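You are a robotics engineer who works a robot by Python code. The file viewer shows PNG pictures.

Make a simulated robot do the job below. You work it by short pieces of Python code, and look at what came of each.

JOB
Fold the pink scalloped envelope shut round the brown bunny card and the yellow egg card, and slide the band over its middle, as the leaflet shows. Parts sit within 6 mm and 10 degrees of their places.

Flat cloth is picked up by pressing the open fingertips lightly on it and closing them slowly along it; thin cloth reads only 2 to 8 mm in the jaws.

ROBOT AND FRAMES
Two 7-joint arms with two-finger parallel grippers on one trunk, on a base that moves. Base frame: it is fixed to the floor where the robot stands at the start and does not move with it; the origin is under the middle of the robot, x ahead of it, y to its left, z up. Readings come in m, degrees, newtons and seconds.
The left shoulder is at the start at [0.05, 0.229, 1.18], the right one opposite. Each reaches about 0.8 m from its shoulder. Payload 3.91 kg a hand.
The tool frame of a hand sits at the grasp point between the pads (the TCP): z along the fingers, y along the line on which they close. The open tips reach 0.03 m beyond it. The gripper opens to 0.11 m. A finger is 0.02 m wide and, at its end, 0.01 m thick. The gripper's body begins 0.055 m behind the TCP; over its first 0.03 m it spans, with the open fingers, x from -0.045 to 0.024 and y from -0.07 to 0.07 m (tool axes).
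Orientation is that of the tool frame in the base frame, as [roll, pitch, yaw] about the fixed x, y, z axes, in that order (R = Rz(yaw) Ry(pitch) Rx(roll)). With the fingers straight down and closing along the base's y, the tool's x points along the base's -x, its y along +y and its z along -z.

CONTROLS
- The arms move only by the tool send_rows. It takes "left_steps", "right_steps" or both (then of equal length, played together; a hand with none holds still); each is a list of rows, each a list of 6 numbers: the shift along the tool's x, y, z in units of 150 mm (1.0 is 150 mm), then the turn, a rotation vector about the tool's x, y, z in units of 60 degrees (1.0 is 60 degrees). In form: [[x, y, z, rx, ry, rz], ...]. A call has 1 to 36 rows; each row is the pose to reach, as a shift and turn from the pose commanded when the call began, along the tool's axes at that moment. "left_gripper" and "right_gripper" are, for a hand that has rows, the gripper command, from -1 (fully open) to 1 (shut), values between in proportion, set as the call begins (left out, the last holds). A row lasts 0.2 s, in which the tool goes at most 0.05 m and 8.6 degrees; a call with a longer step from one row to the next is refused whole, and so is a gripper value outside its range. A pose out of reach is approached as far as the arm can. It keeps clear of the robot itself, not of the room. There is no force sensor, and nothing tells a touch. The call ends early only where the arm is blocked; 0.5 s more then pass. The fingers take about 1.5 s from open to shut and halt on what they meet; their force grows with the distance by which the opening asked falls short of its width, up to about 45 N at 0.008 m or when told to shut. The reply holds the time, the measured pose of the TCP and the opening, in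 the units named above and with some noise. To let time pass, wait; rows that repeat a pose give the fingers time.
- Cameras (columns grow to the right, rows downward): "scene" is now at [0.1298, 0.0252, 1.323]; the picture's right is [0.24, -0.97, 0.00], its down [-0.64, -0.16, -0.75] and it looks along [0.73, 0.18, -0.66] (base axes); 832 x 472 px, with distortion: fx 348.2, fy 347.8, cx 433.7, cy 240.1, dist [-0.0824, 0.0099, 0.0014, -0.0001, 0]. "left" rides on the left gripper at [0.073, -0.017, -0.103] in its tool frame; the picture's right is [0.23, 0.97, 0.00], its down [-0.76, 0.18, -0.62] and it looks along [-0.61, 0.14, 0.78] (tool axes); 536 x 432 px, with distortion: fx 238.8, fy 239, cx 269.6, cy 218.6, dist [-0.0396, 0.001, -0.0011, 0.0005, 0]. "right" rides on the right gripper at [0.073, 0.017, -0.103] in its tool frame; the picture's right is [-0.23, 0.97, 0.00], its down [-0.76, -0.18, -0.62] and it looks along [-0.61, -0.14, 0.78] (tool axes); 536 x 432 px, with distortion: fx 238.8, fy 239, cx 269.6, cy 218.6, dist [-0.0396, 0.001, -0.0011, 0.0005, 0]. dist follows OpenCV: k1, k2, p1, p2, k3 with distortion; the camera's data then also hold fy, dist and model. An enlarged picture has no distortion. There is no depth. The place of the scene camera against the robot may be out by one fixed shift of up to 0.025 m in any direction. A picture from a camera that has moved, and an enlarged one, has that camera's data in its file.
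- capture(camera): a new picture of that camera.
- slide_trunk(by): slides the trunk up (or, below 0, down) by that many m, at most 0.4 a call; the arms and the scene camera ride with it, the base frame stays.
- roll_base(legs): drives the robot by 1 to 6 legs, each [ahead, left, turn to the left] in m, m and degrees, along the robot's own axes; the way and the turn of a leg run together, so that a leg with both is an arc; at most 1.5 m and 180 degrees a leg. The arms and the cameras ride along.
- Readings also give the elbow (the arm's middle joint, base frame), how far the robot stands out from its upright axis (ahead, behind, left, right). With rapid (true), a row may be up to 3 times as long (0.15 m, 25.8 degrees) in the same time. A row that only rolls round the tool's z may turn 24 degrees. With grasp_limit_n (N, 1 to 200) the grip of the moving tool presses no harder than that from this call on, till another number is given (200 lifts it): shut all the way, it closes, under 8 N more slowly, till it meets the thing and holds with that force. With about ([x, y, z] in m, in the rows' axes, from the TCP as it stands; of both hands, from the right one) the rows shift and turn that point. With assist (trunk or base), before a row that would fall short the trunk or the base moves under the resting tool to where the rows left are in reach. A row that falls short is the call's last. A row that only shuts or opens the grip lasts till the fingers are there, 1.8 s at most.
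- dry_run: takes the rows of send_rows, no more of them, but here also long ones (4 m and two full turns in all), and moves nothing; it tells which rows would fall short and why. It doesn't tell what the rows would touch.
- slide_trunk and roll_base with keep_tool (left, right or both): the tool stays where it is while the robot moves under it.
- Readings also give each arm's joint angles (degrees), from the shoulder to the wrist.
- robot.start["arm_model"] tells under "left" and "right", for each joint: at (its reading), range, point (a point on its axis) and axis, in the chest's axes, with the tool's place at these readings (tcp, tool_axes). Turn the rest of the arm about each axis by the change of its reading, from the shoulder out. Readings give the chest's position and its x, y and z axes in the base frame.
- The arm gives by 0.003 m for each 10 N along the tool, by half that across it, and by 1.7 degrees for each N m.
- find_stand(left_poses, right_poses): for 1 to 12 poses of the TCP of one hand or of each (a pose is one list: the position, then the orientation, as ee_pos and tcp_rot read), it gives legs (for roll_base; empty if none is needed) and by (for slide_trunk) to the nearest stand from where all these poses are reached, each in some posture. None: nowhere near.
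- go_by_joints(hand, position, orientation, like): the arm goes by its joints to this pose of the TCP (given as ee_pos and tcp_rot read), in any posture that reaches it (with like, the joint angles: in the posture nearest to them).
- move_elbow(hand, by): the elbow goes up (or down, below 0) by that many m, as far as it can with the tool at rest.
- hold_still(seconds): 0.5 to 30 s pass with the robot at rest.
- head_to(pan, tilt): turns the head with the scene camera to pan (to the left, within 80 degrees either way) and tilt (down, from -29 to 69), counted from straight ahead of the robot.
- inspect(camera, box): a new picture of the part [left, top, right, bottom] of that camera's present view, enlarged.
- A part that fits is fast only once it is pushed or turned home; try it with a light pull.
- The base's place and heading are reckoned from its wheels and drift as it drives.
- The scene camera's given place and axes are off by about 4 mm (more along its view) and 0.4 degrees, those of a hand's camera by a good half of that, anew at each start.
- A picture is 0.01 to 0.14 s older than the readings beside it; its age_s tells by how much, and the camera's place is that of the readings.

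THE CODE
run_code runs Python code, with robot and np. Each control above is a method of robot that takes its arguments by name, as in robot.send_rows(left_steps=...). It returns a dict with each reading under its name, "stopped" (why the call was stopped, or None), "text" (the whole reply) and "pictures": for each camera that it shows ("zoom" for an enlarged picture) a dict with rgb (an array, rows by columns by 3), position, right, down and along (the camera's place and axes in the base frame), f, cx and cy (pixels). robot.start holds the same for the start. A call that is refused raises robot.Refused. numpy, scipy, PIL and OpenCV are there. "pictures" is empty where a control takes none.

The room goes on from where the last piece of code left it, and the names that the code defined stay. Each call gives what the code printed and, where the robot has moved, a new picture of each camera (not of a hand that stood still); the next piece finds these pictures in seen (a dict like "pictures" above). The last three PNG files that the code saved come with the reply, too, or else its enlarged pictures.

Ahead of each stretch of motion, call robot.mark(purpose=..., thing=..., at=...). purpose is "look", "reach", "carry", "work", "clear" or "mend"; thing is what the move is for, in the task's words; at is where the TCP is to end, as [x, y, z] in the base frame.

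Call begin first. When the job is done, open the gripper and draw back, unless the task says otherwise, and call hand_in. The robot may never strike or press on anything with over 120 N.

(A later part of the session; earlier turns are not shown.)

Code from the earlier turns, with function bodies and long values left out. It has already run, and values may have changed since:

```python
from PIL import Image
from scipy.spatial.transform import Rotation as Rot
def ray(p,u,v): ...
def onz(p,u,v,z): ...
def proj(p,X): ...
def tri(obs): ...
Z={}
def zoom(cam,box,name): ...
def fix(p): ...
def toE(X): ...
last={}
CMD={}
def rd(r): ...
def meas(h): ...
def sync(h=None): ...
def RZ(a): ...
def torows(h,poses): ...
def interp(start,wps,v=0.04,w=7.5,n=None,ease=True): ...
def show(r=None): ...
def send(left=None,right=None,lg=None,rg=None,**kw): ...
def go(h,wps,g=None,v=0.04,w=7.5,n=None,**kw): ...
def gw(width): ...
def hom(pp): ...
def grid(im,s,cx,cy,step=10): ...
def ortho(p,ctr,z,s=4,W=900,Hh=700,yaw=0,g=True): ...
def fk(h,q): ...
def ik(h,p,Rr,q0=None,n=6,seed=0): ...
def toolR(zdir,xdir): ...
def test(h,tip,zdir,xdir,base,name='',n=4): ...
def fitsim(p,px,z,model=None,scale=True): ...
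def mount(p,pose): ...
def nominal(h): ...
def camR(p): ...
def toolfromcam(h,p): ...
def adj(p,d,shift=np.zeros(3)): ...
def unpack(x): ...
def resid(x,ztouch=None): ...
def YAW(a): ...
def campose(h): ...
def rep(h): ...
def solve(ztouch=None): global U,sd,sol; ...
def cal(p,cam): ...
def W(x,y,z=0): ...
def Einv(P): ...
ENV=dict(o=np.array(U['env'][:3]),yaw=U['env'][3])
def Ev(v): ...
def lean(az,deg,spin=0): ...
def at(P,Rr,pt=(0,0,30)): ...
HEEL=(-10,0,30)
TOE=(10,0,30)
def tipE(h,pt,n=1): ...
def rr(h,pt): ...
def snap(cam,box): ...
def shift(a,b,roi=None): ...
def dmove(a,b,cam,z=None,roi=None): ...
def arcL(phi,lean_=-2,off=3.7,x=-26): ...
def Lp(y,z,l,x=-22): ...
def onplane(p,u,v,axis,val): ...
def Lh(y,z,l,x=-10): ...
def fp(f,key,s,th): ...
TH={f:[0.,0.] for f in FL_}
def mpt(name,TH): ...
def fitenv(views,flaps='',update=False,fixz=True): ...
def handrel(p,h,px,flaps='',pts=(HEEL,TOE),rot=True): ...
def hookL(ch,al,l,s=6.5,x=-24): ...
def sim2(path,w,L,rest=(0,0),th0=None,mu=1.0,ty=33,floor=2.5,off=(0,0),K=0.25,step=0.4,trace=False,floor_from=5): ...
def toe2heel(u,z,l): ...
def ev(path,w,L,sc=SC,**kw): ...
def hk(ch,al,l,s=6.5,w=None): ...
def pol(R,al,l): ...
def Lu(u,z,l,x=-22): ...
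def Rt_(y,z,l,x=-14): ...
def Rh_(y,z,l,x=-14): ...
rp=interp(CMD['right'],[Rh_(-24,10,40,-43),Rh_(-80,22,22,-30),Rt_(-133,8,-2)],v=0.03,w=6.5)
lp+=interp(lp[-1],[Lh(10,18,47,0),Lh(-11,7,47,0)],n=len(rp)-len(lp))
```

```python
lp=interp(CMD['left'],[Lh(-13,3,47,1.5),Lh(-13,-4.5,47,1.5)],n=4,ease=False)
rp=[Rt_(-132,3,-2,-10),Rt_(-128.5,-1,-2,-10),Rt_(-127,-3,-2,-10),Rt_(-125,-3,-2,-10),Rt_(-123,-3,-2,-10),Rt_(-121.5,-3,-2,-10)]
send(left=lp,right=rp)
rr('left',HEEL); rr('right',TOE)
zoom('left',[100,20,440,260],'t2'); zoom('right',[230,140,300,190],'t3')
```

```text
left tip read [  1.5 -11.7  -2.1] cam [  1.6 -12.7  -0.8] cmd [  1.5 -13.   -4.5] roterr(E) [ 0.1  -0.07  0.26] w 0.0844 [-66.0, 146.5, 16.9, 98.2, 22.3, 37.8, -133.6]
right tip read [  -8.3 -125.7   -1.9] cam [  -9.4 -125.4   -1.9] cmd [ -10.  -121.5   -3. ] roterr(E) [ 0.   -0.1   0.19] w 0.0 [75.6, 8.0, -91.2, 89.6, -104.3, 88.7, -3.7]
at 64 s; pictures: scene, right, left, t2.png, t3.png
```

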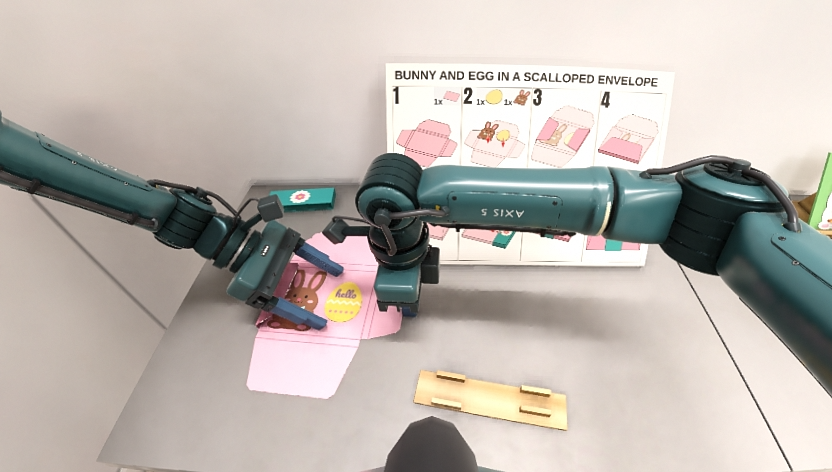

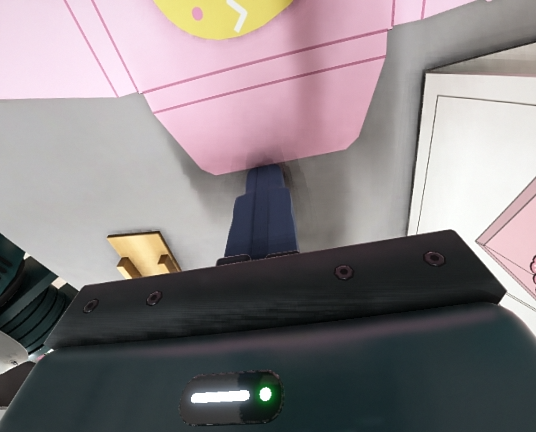

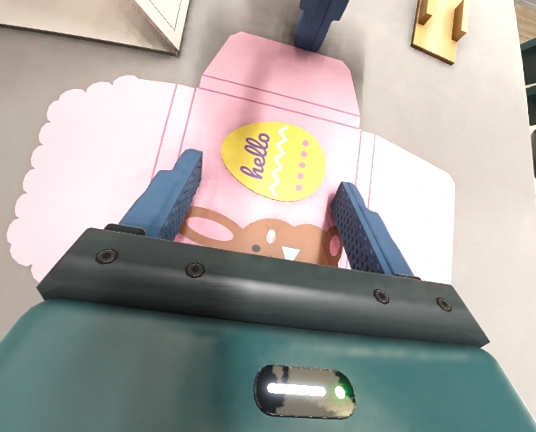

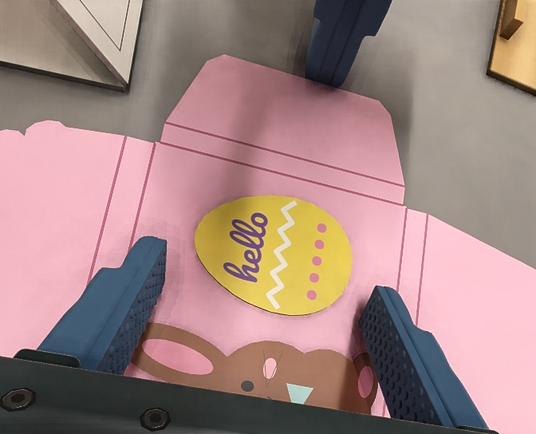

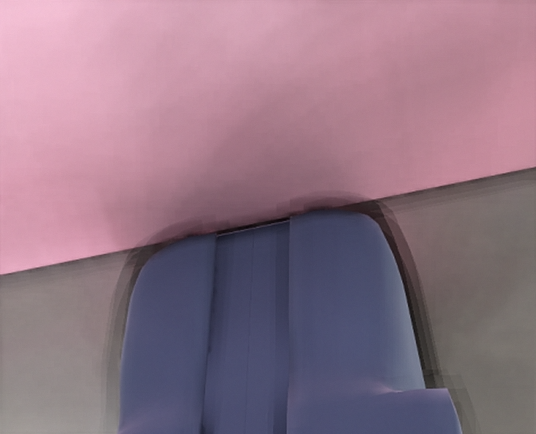

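```python
robot.mark(purpose='work',thing='right side flap of the envelope',at=list(Rh_(-30,8,45)[0]))
def arcR(phi,l=-2,off=3.3,x=-10):
    a=np.radians(phi); return Rt_(-(80.3+41.1*np.cos(a))+off,-1.7+41.1*np.sin(a),l,x)
send(right=[Rt_(-119.8,-3,-2,-10),Rt_(-118.1,-3,-2,-10),Rt_(-118.1,-5.5,-2,-10),Rt_(-118.1,-8,-2,-10)])
rr('right',TOE); pa=snap('right',[230,140,300,190])
send(right=[arcR(4)])
rr('right',TOE); pb=snap('right',[230,140,300,190]); Image.fromarray(np.hstack([pa['rgb'],pb['rgb']])).save('a1.png')
zoom('left',[190,10,380,130],'t2')
```

```text
right tip read [  -8.7 -120.2   -2.6] cam [  -9.8 -119.5   -1.8] cmd [ -10.  -118.1   -8. ] roterr(E) [ 0.6  -0.1   0.29] w 0.0 [75.5, 7.3, -91.2, 88.8, -104.5, 88.3, -3.7]
right tip read [  -9.8 -121.5    1.2] cam [ -10.9 -120.5   -0. ] cmd [ -10.  -118.     1.2] roterr(E) [0.3  0.2  0.38] w 0.0 [75.9, 7.4, -91.0, 89.1, -103.9, 88.9, -3.6]
at 66 s; pictures: scene, right, a1.png, t2.png
```

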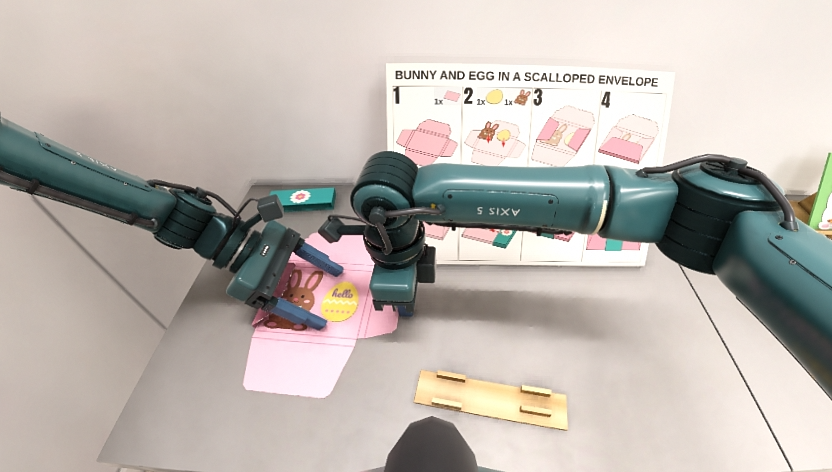

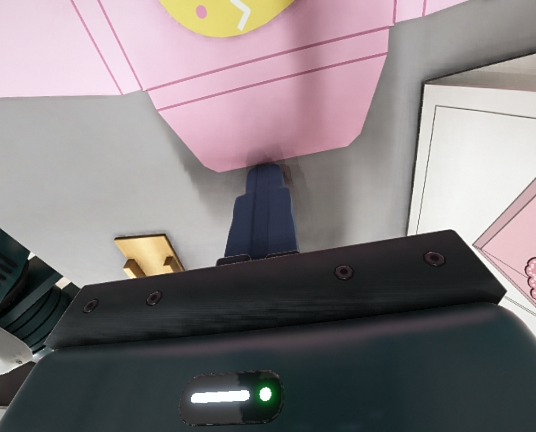

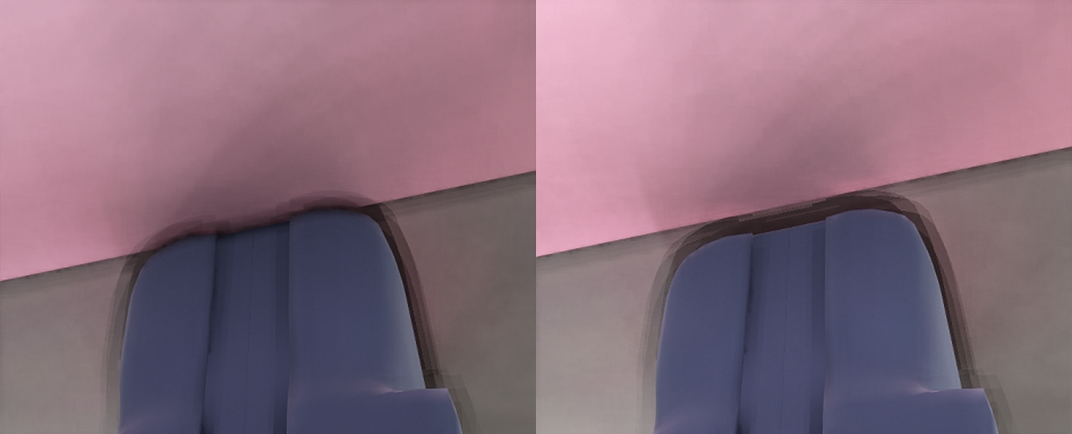

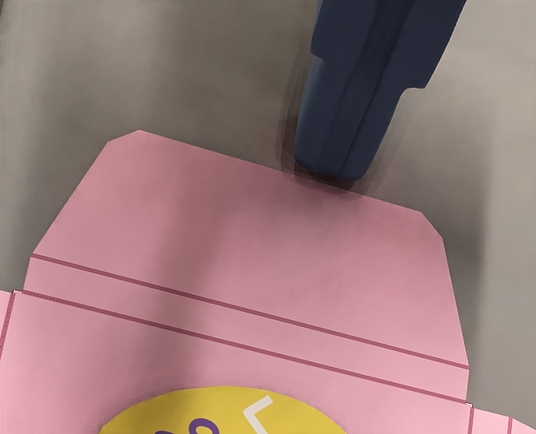

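```python
zoom('left',[100,20,440,260],'t2')
print(robot.dry_run(left_steps=torows('left',[Lh(-13,-4.5,47,1.5),Lh(-13,-8,47,1.5)]))['text'])
print(last['chest position'],last['left_joint angles'])
rr('left',HEEL)
```

```text
every row is in reach
[0.2292, 0.0031, 1.1779] [-66.0, 146.5, 17.0, 98.2, 22.2, 37.8, -133.5]
left tip read [  0.3 -11.4  -1.2] cam [  1.4 -12.5  -0.9] cmd [  1.5 -13.   -4.5] roterr(E) [0.1  0.   0.18] w 0.0844 [-66.0, 146.5, 17.0, 98.2, 22.2, 37.8, -133.5]
at 66 s; pictures: scene, t2.png
```

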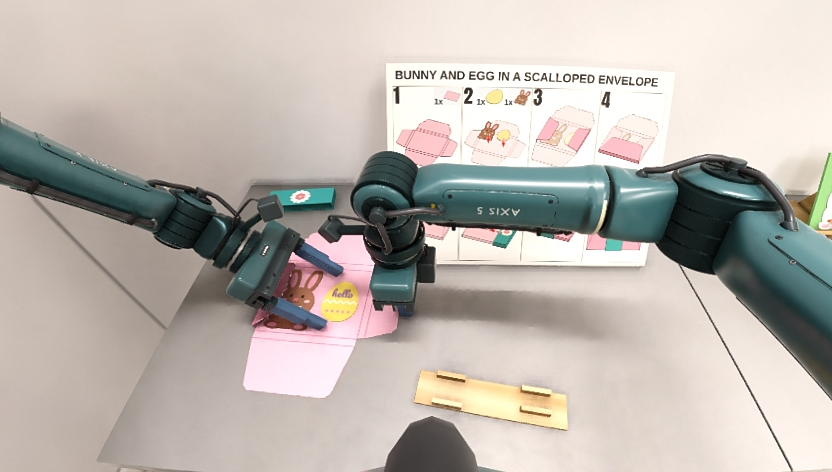

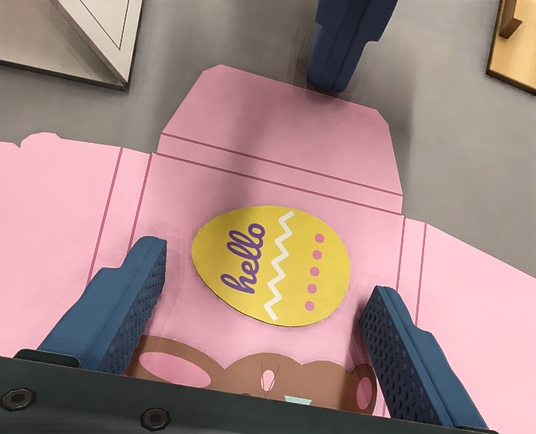

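```python
pxl={'FR':(154,152),'NR':(403,214),'Ro+':(162,133),'Ro-':(402,194),'R0+':(204,70),'R1+':(221,65),'R1-':(378,110),'R0-':(389,124),'No-':(426,223),'Fo-':(121,147)}
handrel(Z['t2'],'left',pxl,pts=((-10,47,30),(-10,-47,30),(-10,42,30),(-10,-42,30)))
zoom('scene',[295,305,345,340],'t1'); zoom('scene',[310,250,360,285],'t3')
```

```text
env off [ 1.51  4.74 -0.13 -0.12  0.15 -0.34] rms 0.95 {} tool pts [[-47.0, -17.7, -1.0], [47.0, -16.9, -0.6], [-42.0, -17.6, -0.9], [42.0, -16.9, -0.6]]
at 66 s; pictures: t1.png, t3.png
```

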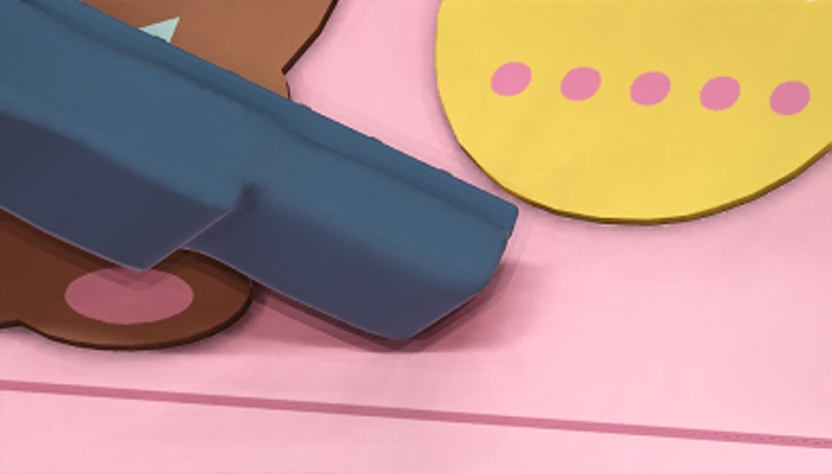

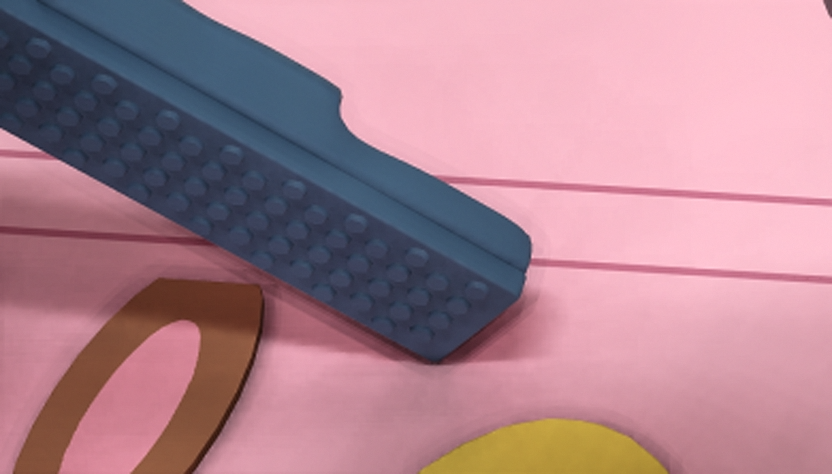

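```python
ENV['o']=W(0,4.7,0)
robot.mark(purpose='mend',thing='right side flap of the envelope',at=list(Rt_(-118.1,-8,-2,-10)[0]))
lp=[Lh(-17.7,-4.5,45.5,1.5),Lh(-17.7,-4.5,43.5,1.5),Lh(-17.7,-5.5,42,1.5),Lh(-17.7,-6,42,1.5)]
rp=[Rt_(-124,1,-2,-10),Rt_(-124.5,-1,-2,-10),Rt_(-124,-3,-2,-10),Rt_(-122.5,-3,-2,-10)]
send(left=lp,right=rp)
rr('left',HEEL); rr('right',TOE)
a2=snap('left',[100,20,440,260]); Image.fromarray(a2['rgb']).save('t2.png'); zoom('right',[230,140,300,190],'t3')
```

```text
left tip read [  0.6 -16.1  -1.6] cam [  0.6 -17.1  -1.1] cmd [  1.5 -17.7  -6. ] roterr(E) [ 0.   -0.15  0.22] w 0.0844 [-65.2, 146.2, 19.2, 100.0, 13.0, 32.9, -124.5]
right tip read [  -7.  -127.6   -1.7] cam [  -9.7 -128.2   -1.8] cmd [ -10.  -122.5   -3. ] roterr(E) [0.   0.   0.18] w 0.0 [75.3, 7.5, -91.5, 88.8, -104.5, 88.4, -3.9]
at 67 s; pictures: scene, left, t2.png, t3.png
```

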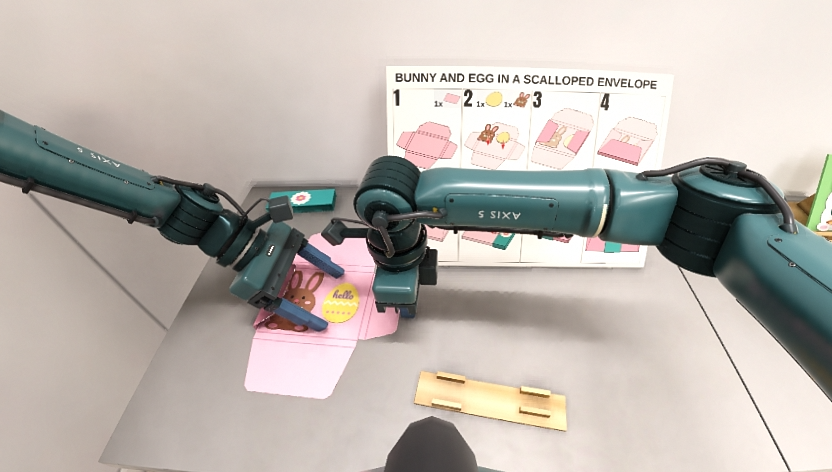

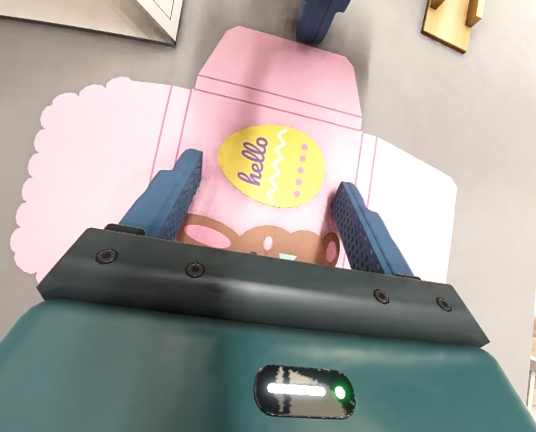

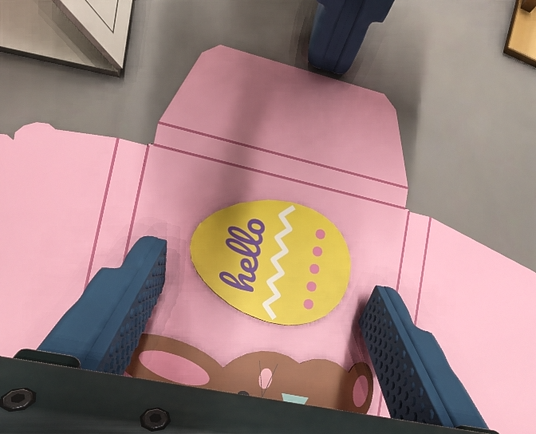

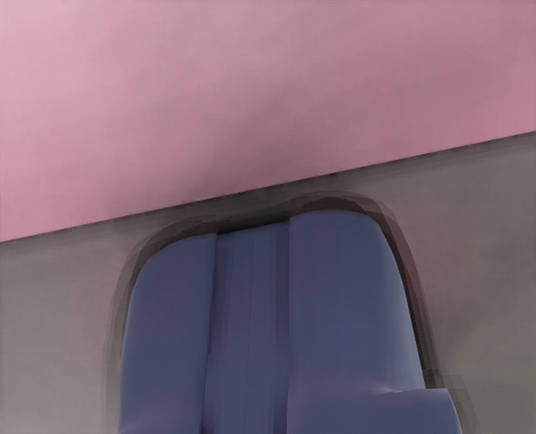

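```python
send(right=[Rt_(-120.5,-3,-2,-10),Rt_(-118.5,-3,-2,-10),Rt_(-116.8,-3,-2,-10),Rt_(-116.8,-5.5,-2,-10),Rt_(-116.8,-8,-2,-10)])
rr('right',TOE); rr('left',HEEL)
b2=snap('left',[100,20,440,260]); roi2=np.zeros(b2['rgb'].shape[:2],np.uint8); roi2[90:330,170:360]=255
P_,Q_=shift(a2,b2,roi2); print(np.median(Q_-P_,0))
zoom('right',[230,140,300,190],'t3')
```

```text
right tip read [  -8.3 -121.7   -2.2] cam [  -8.4 -121.5   -1.9] cmd [ -10.  -116.8   -8. ] roterr(E) [-0.1  -0.1   0.19] w 0.0 [75.4, 6.1, -91.5, 87.4, -104.6, 88.4, -3.8]
left tip read [ -2.3 -14.2  -0.8] cam [ -0.5 -16.   -1.3] cmd [  1.5 -17.7  -6. ] roterr(E) [0.1  0.07 0.12] w 0.0844 [-65.1, 146.1, 19.0, 100.0, 12.9, 33.0, -124.5]
[-2.1646  5.3683]
at 68 s; pictures: scene, right, t3.png
```

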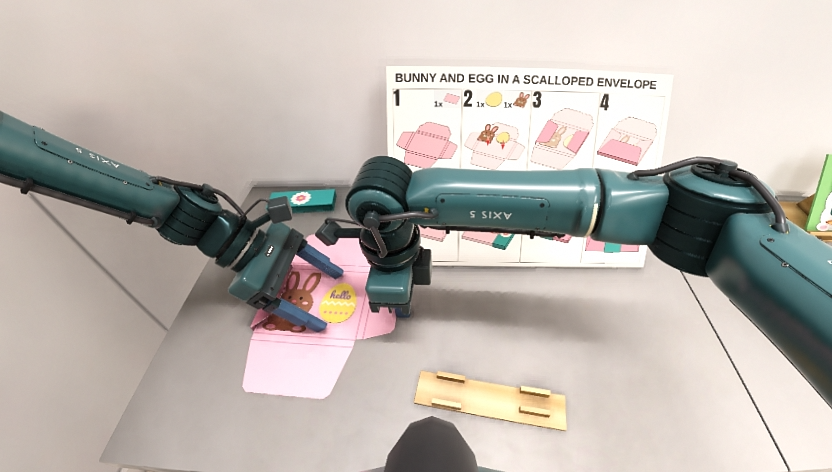

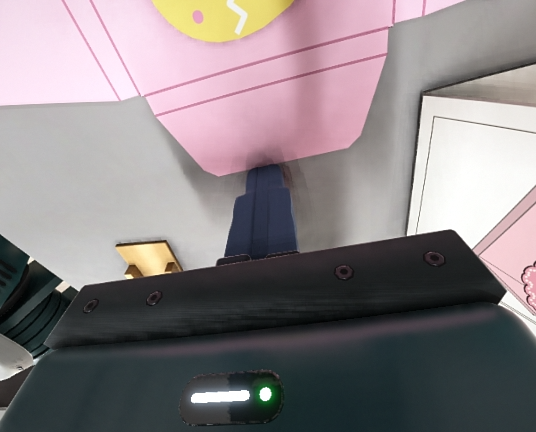

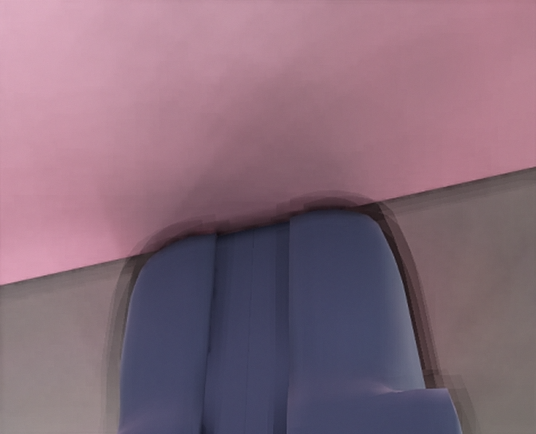

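```python
def chest():
    return np.array(last['chest position']),RZ(last['robot x, y, heading'][2])
def ikw(h,pose,q0=None,n=1):
    cp,cR=chest(); return ik(h,cR.inv().apply(pose[0]-cp),cR.inv()*pose[1],q0=np.array(q0 if q0 is not None else last[h+'_joint angles']),n=n)
for z,l in((-1,42),(-6,42),(-12,42),(-6,47),(-6,35)):
    q,e,el=ikw('left',Lh(-17.7,z,l,1.5)); print(z,l,np.round(q,1),round(e,2))
cp,cR=chest(); x,Rm,_=fk('left',last['left_joint angles']); print(Einv(cp+cR.apply(x+Rm@np.array(HEEL)/1000)))
q,e,el=ikw('left',Lh(-17.7,-6,42,1.5),q0=[80,30,-90,100,-90,60,-10]); print(np.round(q,1),e,el)
zoom('scene',[205,225,345,345],'t1')
```

```text
-1 42 [ -66.   144.4   21.8   99.7    7.4   33.  -120. ] 0.01
-6 42 [ -66.   146.5   19.5   99.2   12.9   33.2 -124.6] 0.01
-12 42 [ -66.   147.    18.6   99.4   14.9   32.8 -126.6] 3.73
-6 47 [ -66.   147.    16.1   98.3   23.7   37.8 -135.2] 5.53
-6 35 [ -66.   144.1   25.9  101.8  -12.    28.7 -100.7] 0.01
[ -0.3874 -15.7113  -2.8881]
[ 55.   56.4 -72.3  99.2 -72.   59.3 -66.8] 0.00597155288150686 [ 0.2069  0.4768 -0.1024]
at 68 s; pictures: t1.png
```

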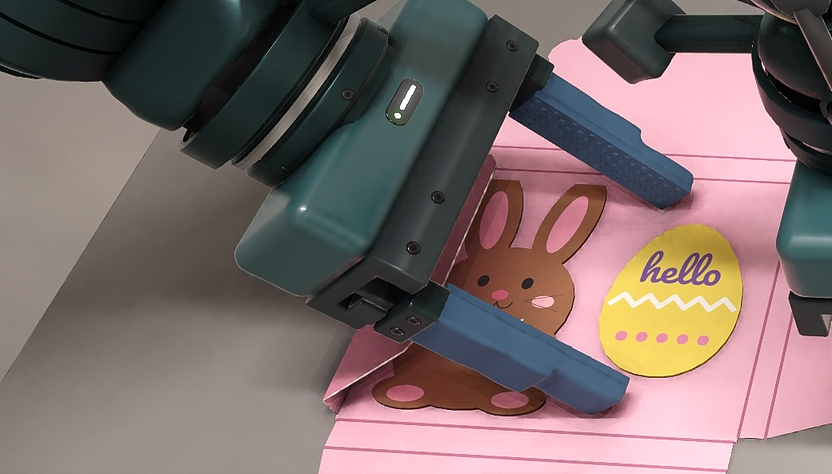

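```python
def swing(h,qa,qb):
    cp,cR=chest(); o=[]
    for s in np.linspace(0,1,9):
        x,Rm,pts=fk(h,qa+(qb-qa)*s); o.append(np.r_[Einv(cp+cR.apply(x+Rm@np.array([0,0,.03]))),Einv(cp+cR.apply(pts[3]))])
    return np.round(o)
A=Lh(70,110,42,-30); B=Lh(40,90,42,0)
qa,e,_=ikw('left',A); qb,e2,_=ikw('left',B,q0=[55,56,-72,99,-72,59,-67]); print(np.round(qa),e,np.round(qb),e2)
print(swing('left',qa,qb))
```

```text
[-43. 121.  21. 106. -23.  53. -96.] 0.0017886790770694479 [ 68.  66. -73. 101. -61.  69. -68.] 0.0002435136997391589
[[ -30.   63.  117. -278.  297.  426.]
 [ -34.  120.  128. -325.  313.  422.]
 [ -43.  156.  129. -363.  324.  401.]
 [ -50.  170.  121. -386.  332.  369.]
 [ -50.  163.  108. -392.  335.  333.]
 [ -42.  140.   97. -379.  335.  299.]
 [ -29.  105.   91. -352.  331.  275.]
 [ -14.   67.   91. -313.  323.  265.]
 [  -0.   33.   97. -270.  311.  272.]]
at 68 s; pictures: none, as the robot has not moved
```

```python
robot.mark(purpose='mend',thing='left arm posture, to pin the pink envelope',at=list(Lh(-12,8,45,0)[0]))
send(left=interp(CMD['left'],[Lh(-12,25,42,0),A],v=0.04),right=[Rt_(-117,-3,-2,-10)])
r=rd(robot.go_by_joints(hand='left',position=list(map(float,B[0])),orientation=list(map(float,B[1].as_euler('xyz',degrees=True))),like=[float(a) for a in qb]))
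CMD['left']=B
print(r['stopped']); rr('left',HEEL); rr('right',TOE); print(last['left_elbow'])
zoom('scene',[225,228,415,408],'t1'); zoom('left',[100,20,440,260],'t2')
```

```text
None
left tip read [ 0.5 41.1 89.4] cam [-0.2 38.  90.8] cmd [ 0. 40. 90.] roterr(E) [-0.1   0.15 -0.15] w 0.0844 [64.6, 65.6, -69.1, 101.4, -62.2, 70.7, -67.5]
right tip read [  -8.  -120.5   -2.3] cam [  -7.9 -120.7   -2.8] cmd [ -10. -117.   -3.] roterr(E) [ 0.1  -0.1   0.19] w 0.0 [75.3, 6.2, -91.5, 87.4, -104.6, 88.3, -3.8]
[0.2913, 0.5364, 1.1268]
at 74 s; pictures: scene, left, t1.png, t2.png
```

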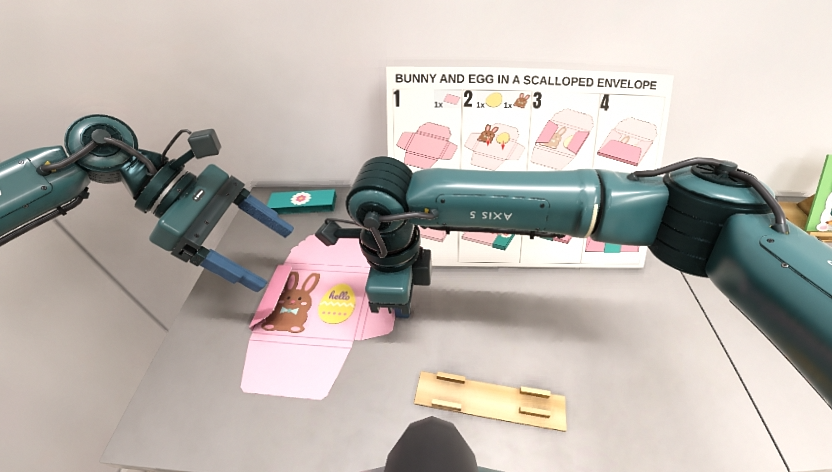

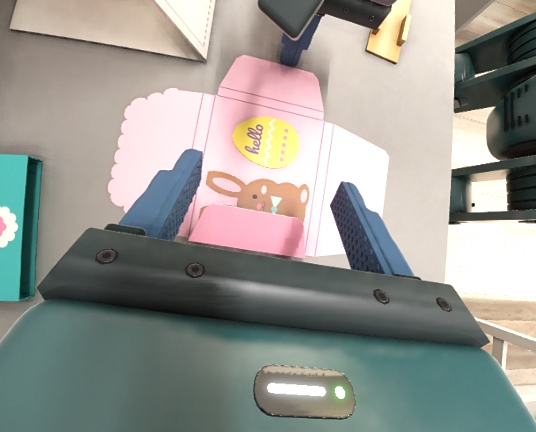

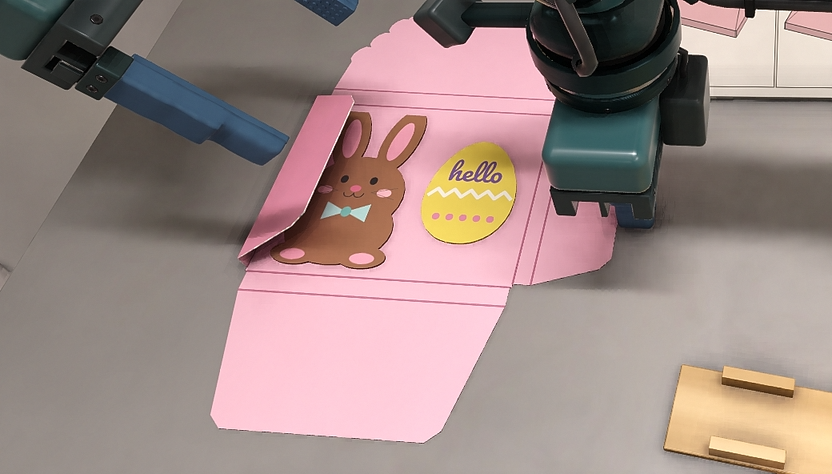

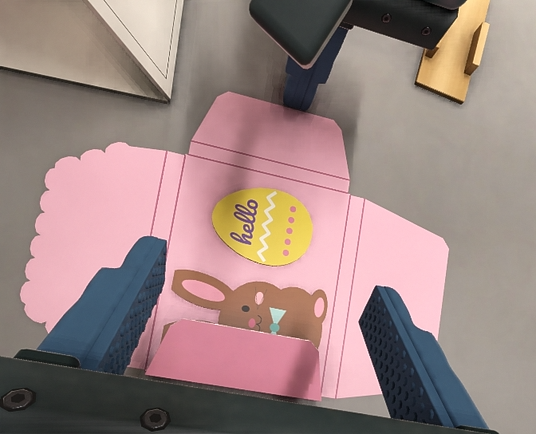

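```python
x=fitenv([(Z['t1'],'scene',{'NL':(246,270),'NR':(512,287),'No+':(238,289),'No-':(505,306),'N0+':(211,414),'N1+':(218,429),'N1-':(424,443),'N0-':(442,432),'Ro-':(531,285),'R0-':(599,270),'R1-':(611,259),'Lo-':(239,259),'Lo+':(317,95),'L0+':(352,96),'L1+':(354,104)}),
  (Z['t2'],'left',{'FR':(186,153),'NR':(350,194),'Ro+':(190,140),'Ro-':(349,181),'R0+':(218,97),'R1+':(229,92),'R1-':(335,121),'R0-':(342,131),'No-':(365,199),'Fo-':(166,150),'N0-':(443,238),'N1-':(449,249),'L1+':(176,321),'L1-':(308,340),'Lo-':(322,398),'Lo+':(146,371)})],'L',update=True)
print(ENV); rr('right',TOE)
ps=interp(CMD['left'],[Lh(-8,30,45,0.5),Lh(-13,4,45,0.5)],v=0.03)+[Lh(-13,-1,45,0.5),Lh(-13,-5,45,0.5)]
send(left=ps)
rr('left',HEEL); print(last['left_elbow'])
a2=snap('left',[100,20,440,260]); Image.fromarray(a2['rgb']).save('t2.png'); zoom('right',[230,140,300,190],'t3')
```

```text
shift [-1.62  5.78  0.3 ] cams [ 1.3 -1.5 -0.2 -1.3  1.5 -1.1] rms 2.41 {'L': array([77.1, 75. ])} sd [1.1 1.4]
{'o': array([0.6035, 0.2751, 0.862 ]), 'yaw': np.float64(9.11748726935215)}
right tip read [  -7.  -126.2   -2.3] cam [  -7.  -126.4   -2.8] cmd [  -9.  -122.7   -3. ] roterr(E) [ 0.1  -0.1   0.19] w 0.0 [75.3, 6.2, -91.5, 87.4, -104.6, 88.3, -3.8]
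left tip read [  0.5 -13.1  -0.4] cam [  0.3 -15.1  -0.9] cmd [  0.5 -13.   -5. ] roterr(E) [-0.1   0.   -0.02] w 0.0844 [56.6, 59.0, -75.2, 98.6, -65.3, 57.4, -72.3]
[0.3136, 0.5215, 1.0861]
at 75 s; pictures: scene, left, t2.png, t3.png
```

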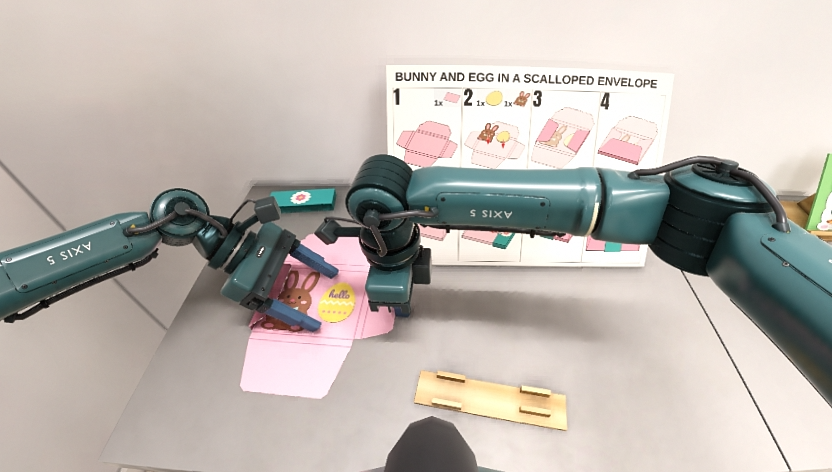

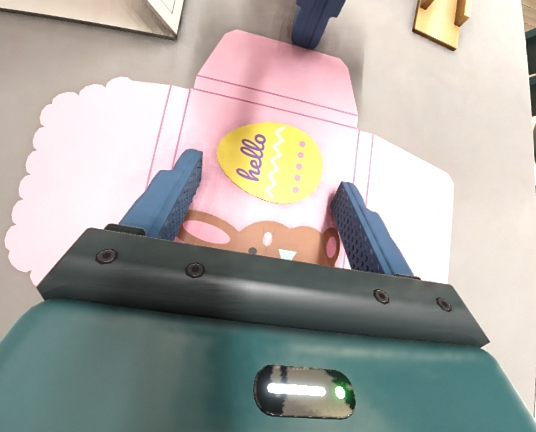

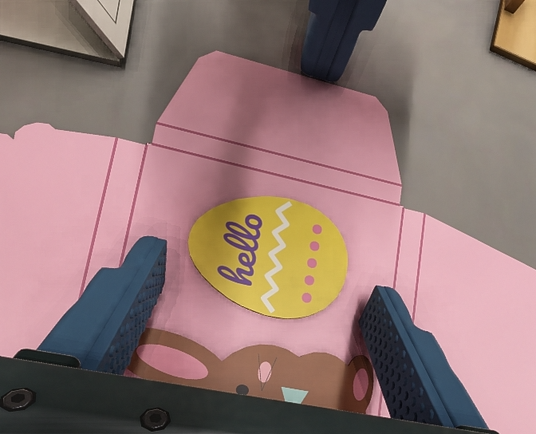

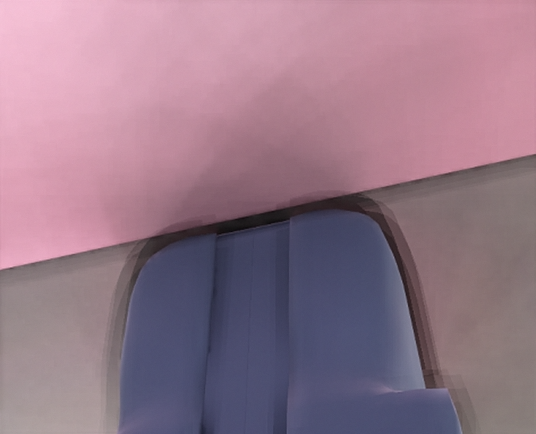

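```python
robot.mark(purpose='work',thing='right side flap of the envelope',at=list(Rh_(-30,8,45)[0]))
send(right=[Rt_(-120.7,-3,-2,-9),Rt_(-118.7,-3,-2,-9),Rt_(-118.7,-5.5,-2,-9),Rt_(-118.7,-8,-2,-9)])
rr('right',TOE); rr('left',HEEL)
b2=snap('left',[100,20,440,260]); P_,Q_=shift(a2,b2,roi2); print(np.median(Q_-P_,0))
pa=zoom('right',[230,140,300,190],'t3')
```

```text
right tip read [  -8.7 -123.6   -2.3] cam [  -8.  -123.2   -2.3] cmd [  -9.  -118.7   -8. ] roterr(E) [-0.1  -0.1  -0.21] w 0.0 [75.5, 5.6, -91.4, 86.9, -104.5, 88.6, -3.6]
left tip read [  0.7 -13.2  -2. ] cam [  0.7 -13.2  -1.4] cmd [  0.5 -13.   -5. ] roterr(E) [-0.   -0.14 -0.08] w 0.0844 [56.6, 59.0, -75.2, 98.4, -65.3, 57.5, -72.4]
[-0.3214 -0.5331]
at 76 s; pictures: scene, t3.png
```

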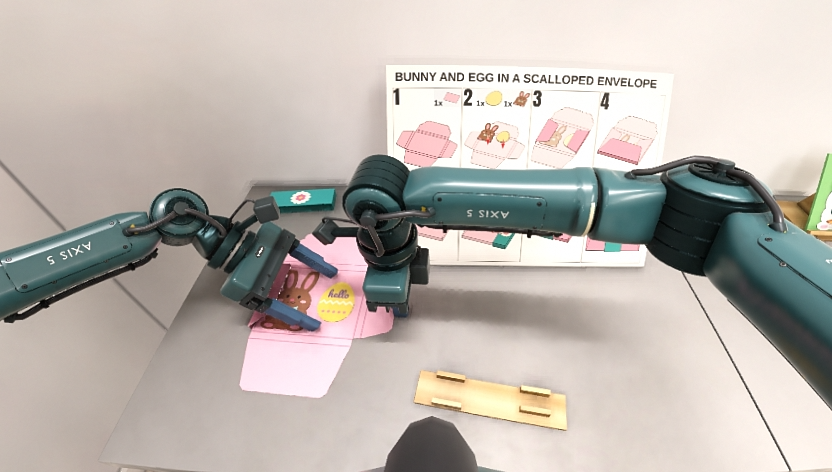

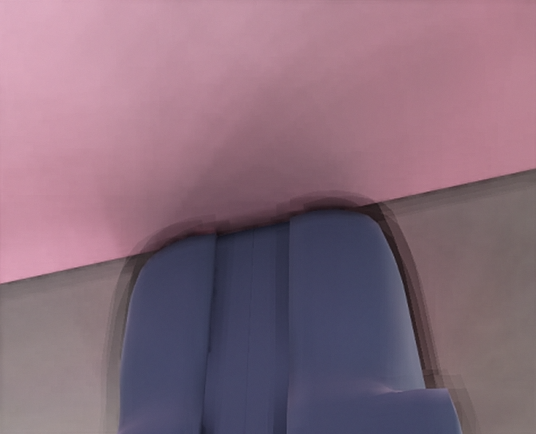

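```python
send(right=[Rt_(-117.7,-4,-2,-9),Rt_(-116.6,-3.5,-2,-9),Rt_(-116.6,-6,-2,-9)])
rr('right',TOE); rr('left',HEEL)
b2=snap('left',[100,20,440,260]); P_,Q_=shift(a2,b2,roi2); print(np.median(Q_-P_,0))
pb=snap('right',[230,140,300,190]); Image.fromarray(np.hstack([pa['rgb'],pb['rgb']])).save('a1.png')
```

```text
right tip read [  -7.4 -123.6   -3.1] cam [  -8.7 -122.    -1.9] cmd [  -9.  -116.6   -6. ] roterr(E) [-0.4   0.   -0.22] w 0.0 [75.6, 5.1, -91.5, 86.4, -104.3, 88.9, -3.7]
left tip read [  1.4 -12.6  -1.2] cam [  1.  -14.3   0.1] cmd [  0.5 -13.   -5. ] roterr(E) [ 0.1  -0.14  0.12] w 0.0844 [56.6, 59.1, -75.2, 98.4, -65.4, 57.5, -72.3]
[-0.235   0.5122]
at 77 s; pictures: scene, a1.png
```

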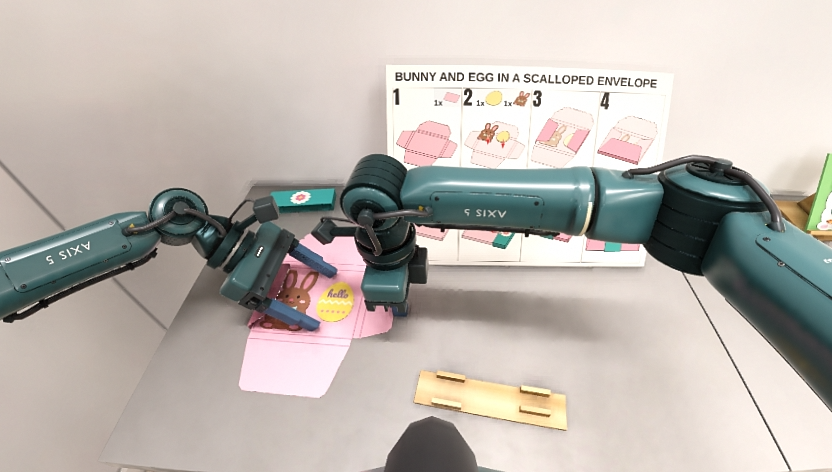

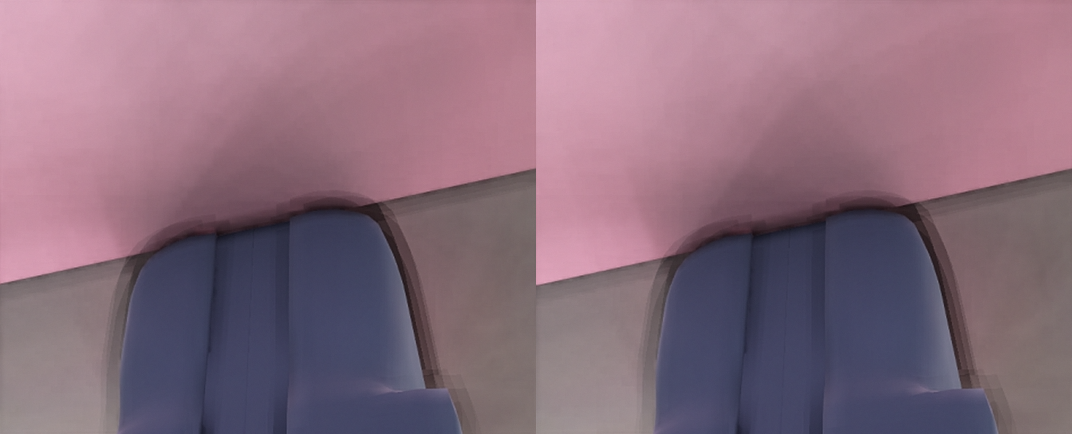

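```python
def arcR(phi,l=-2,y0=-116.6,x=-9,extra=0):
    a=np.radians(phi); return Rt_(y0+41.1*(1-np.cos(a))+extra,-1.7+41.1*np.sin(a),l,x)
send(right=[arcR(4)])
rr('right',TOE); pb=snap('right',[230,140,300,190]); Image.fromarray(np.hstack([pa['rgb'],pb['rgb']])).save('a1.png')
zoom('left',[200,10,380,130],'t2')
```

```text
right tip read [  -8.3 -124.5    0.4] cam [  -7.9 -122.7    0.9] cmd [  -9.  -116.5    1.2] roterr(E) [-0.5   0.   -0.32] w 0.0 [75.9, 5.1, -91.3, 86.5, -103.9, 89.2, -3.6]
at 78 s; pictures: scene, a1.png, t2.png
```

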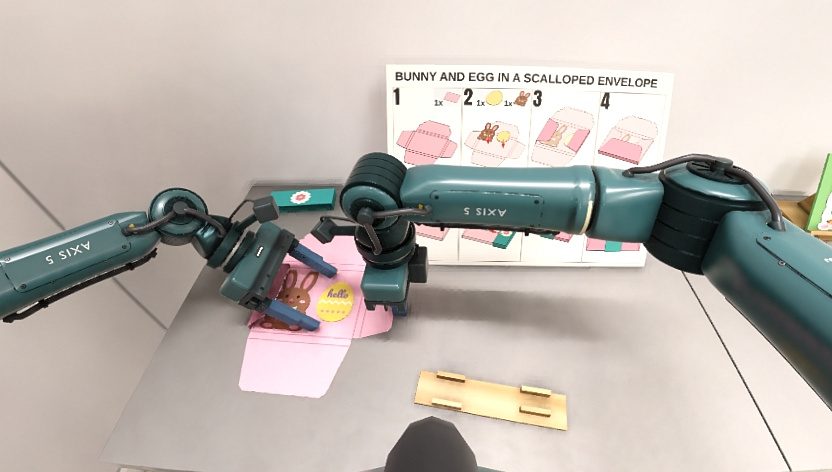

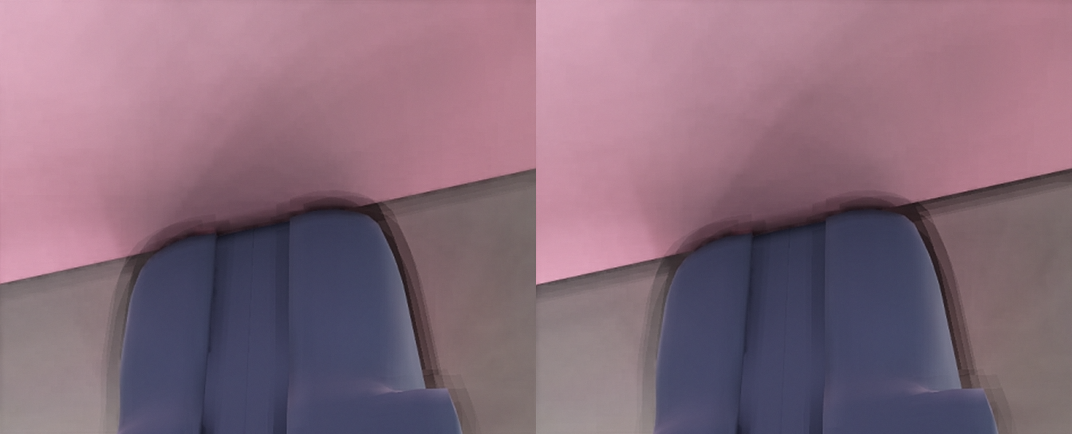

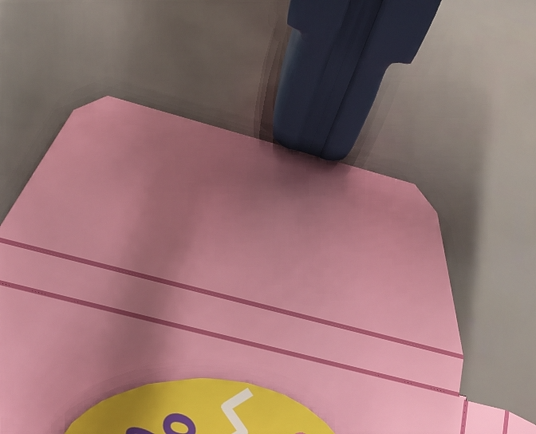

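```python
sweep=[toe2heel(46.1,18,14),toe2heel(36.6,20,18),toe2heel(13,22,24),toe2heel(-4,28,32),(-12,20,42),(-28,19,50),pol(54.3,153,55)]
comp=[hk(44,143,52,11),hk(38.8,154,45,11)]
SC3=[(m,33,o) for m in(0.7,1.0) for o in((0,0),(1.5,0),(-1.5,0),(0,1.5),(0,-1.5))]
print(ev(sweep,10.8,41.1,sc=SC3,th0=(0,29))); print(ev(sweep+comp,10.8,41.1,sc=SC3,th0=(0,29)))
send(right=[arcR(8,0,extra=0),arcR(14,4,extra=0),arcR(21,9,extra=0),arcR(27,14,extra=0.2)])
rr('right',TOE)
zoom('left',[160,0,420,180],'t2'); zoom('right',[150,60,400,240],'t3')
```

```text
100/0 0/0 100/0 98/0 102/0 97/4 0/0 97/5 95/4 99/4 | th 127/22 F 0.3
100/68 0/0 100/67 98/69 102/66 97/69 0/0 97/68 95/70 99/67 | th 73/100 F 0.3
right tip read [  -7.3 -115.2   17.1] cam [  -7.1 -115.8   17.8] cmd [  -9.  -111.9   17. ] roterr(E) [ 0.1  -0.39  0.09] w 0.0 [72.3, 15.5, -86.2, 97.1, -106.2, 77.1, -5.1]
at 79 s; pictures: scene, right, t2.png, t3.png
```

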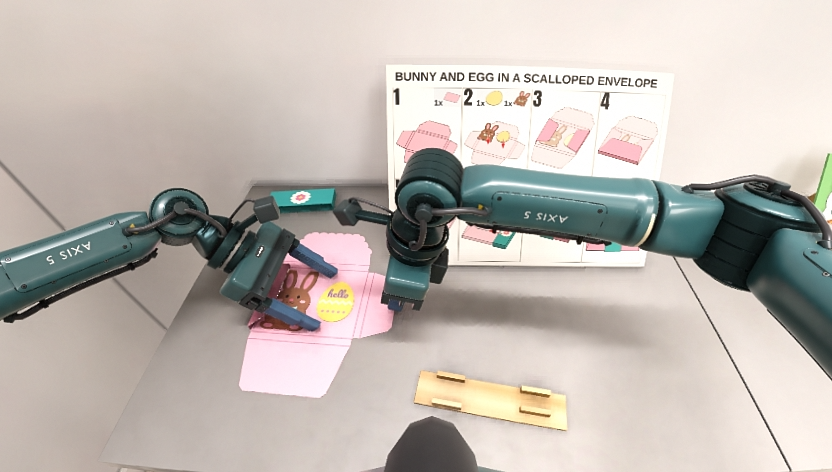

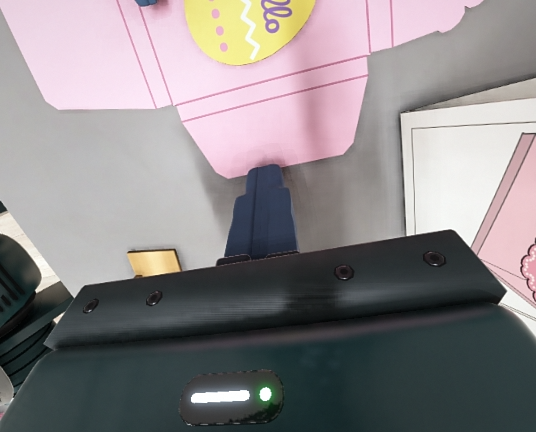

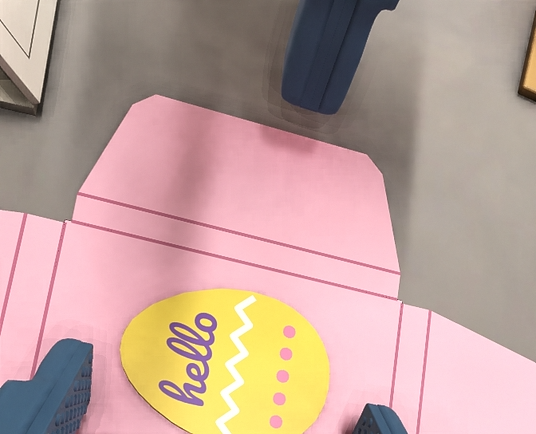

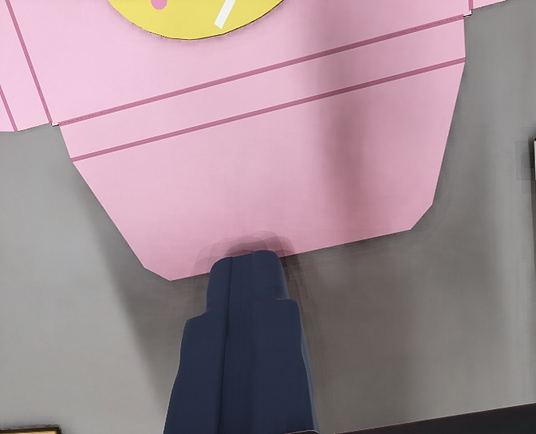

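```python
def tilt(Rr,ax,deg): return Rot.from_rotvec(Ev(ax)*np.radians(deg))*Rr
def arcR(phi,l=-2,y0=-116.6,x=-9,extra=0,roll=0):
    a=np.radians(phi); return at((x,y0+41.1*(1-np.cos(a))+extra,-1.7+41.1*np.sin(a)),tilt(lean(90,l),[0,1,0],-roll),TOE)
robot.mark(purpose='mend',thing='right side flap of the envelope',at=list(arcR(7,roll=12)[0]))
send(right=[Rt_(-117,14,8,-9),Rt_(-123,8,2,-9),Rt_(-125.5,2,-2,-9),Rt_(-125,-3,-2,-9),Rt_(-122,-3,-2,-9),Rt_(-119,-3,-2,-9),Rt_(-117,-3,-2,-9),Rt_(-116.8,-6,-2,-9),Rt_(-116.8,-9,-2,-9)])
rr('right',TOE); b2=snap('left',[100,20,440,260]); P_,Q_=shift(a2,b2,roi2); print(np.median(Q_-P_,0))
pa=snap('right',[230,140,300,190])
send(right=[arcR(3.5,y0=-116.8),arcR(5.5,y0=-116.8,roll=6),arcR(7,y0=-116.8,roll=12)])
rr('right',TOE); pb=snap('right',[230,140,300,190]); Image.fromarray(np.hstack([pa['rgb'],pb['rgb']])).save('a1.png')
zoom('left',[240,10,360,100],'t2')
```

```text
right tip read [  -8.2 -123.4   -1.4] cam [  -8.  -122.9   -2.4] cmd [  -9.  -116.8   -9. ] roterr(E) [-0.1  -0.2   0.09] w 0.0 [75.6, 5.3, -91.6, 86.8, -104.5, 88.6, -3.7]
[-0.557   1.5641]
right tip read [  -8.1 -122.8    3.7] cam [  -8.3 -122.3    4.5] cmd [  -9.  -116.5    3.3] roterr(E) [-0.14 -0.09  0.  ] w 0.0 [77.8, 5.5, -95.6, 95.8, -114.7, 88.1, 6.5]
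at 82 s; pictures: scene, right, a1.png, t2.png
```

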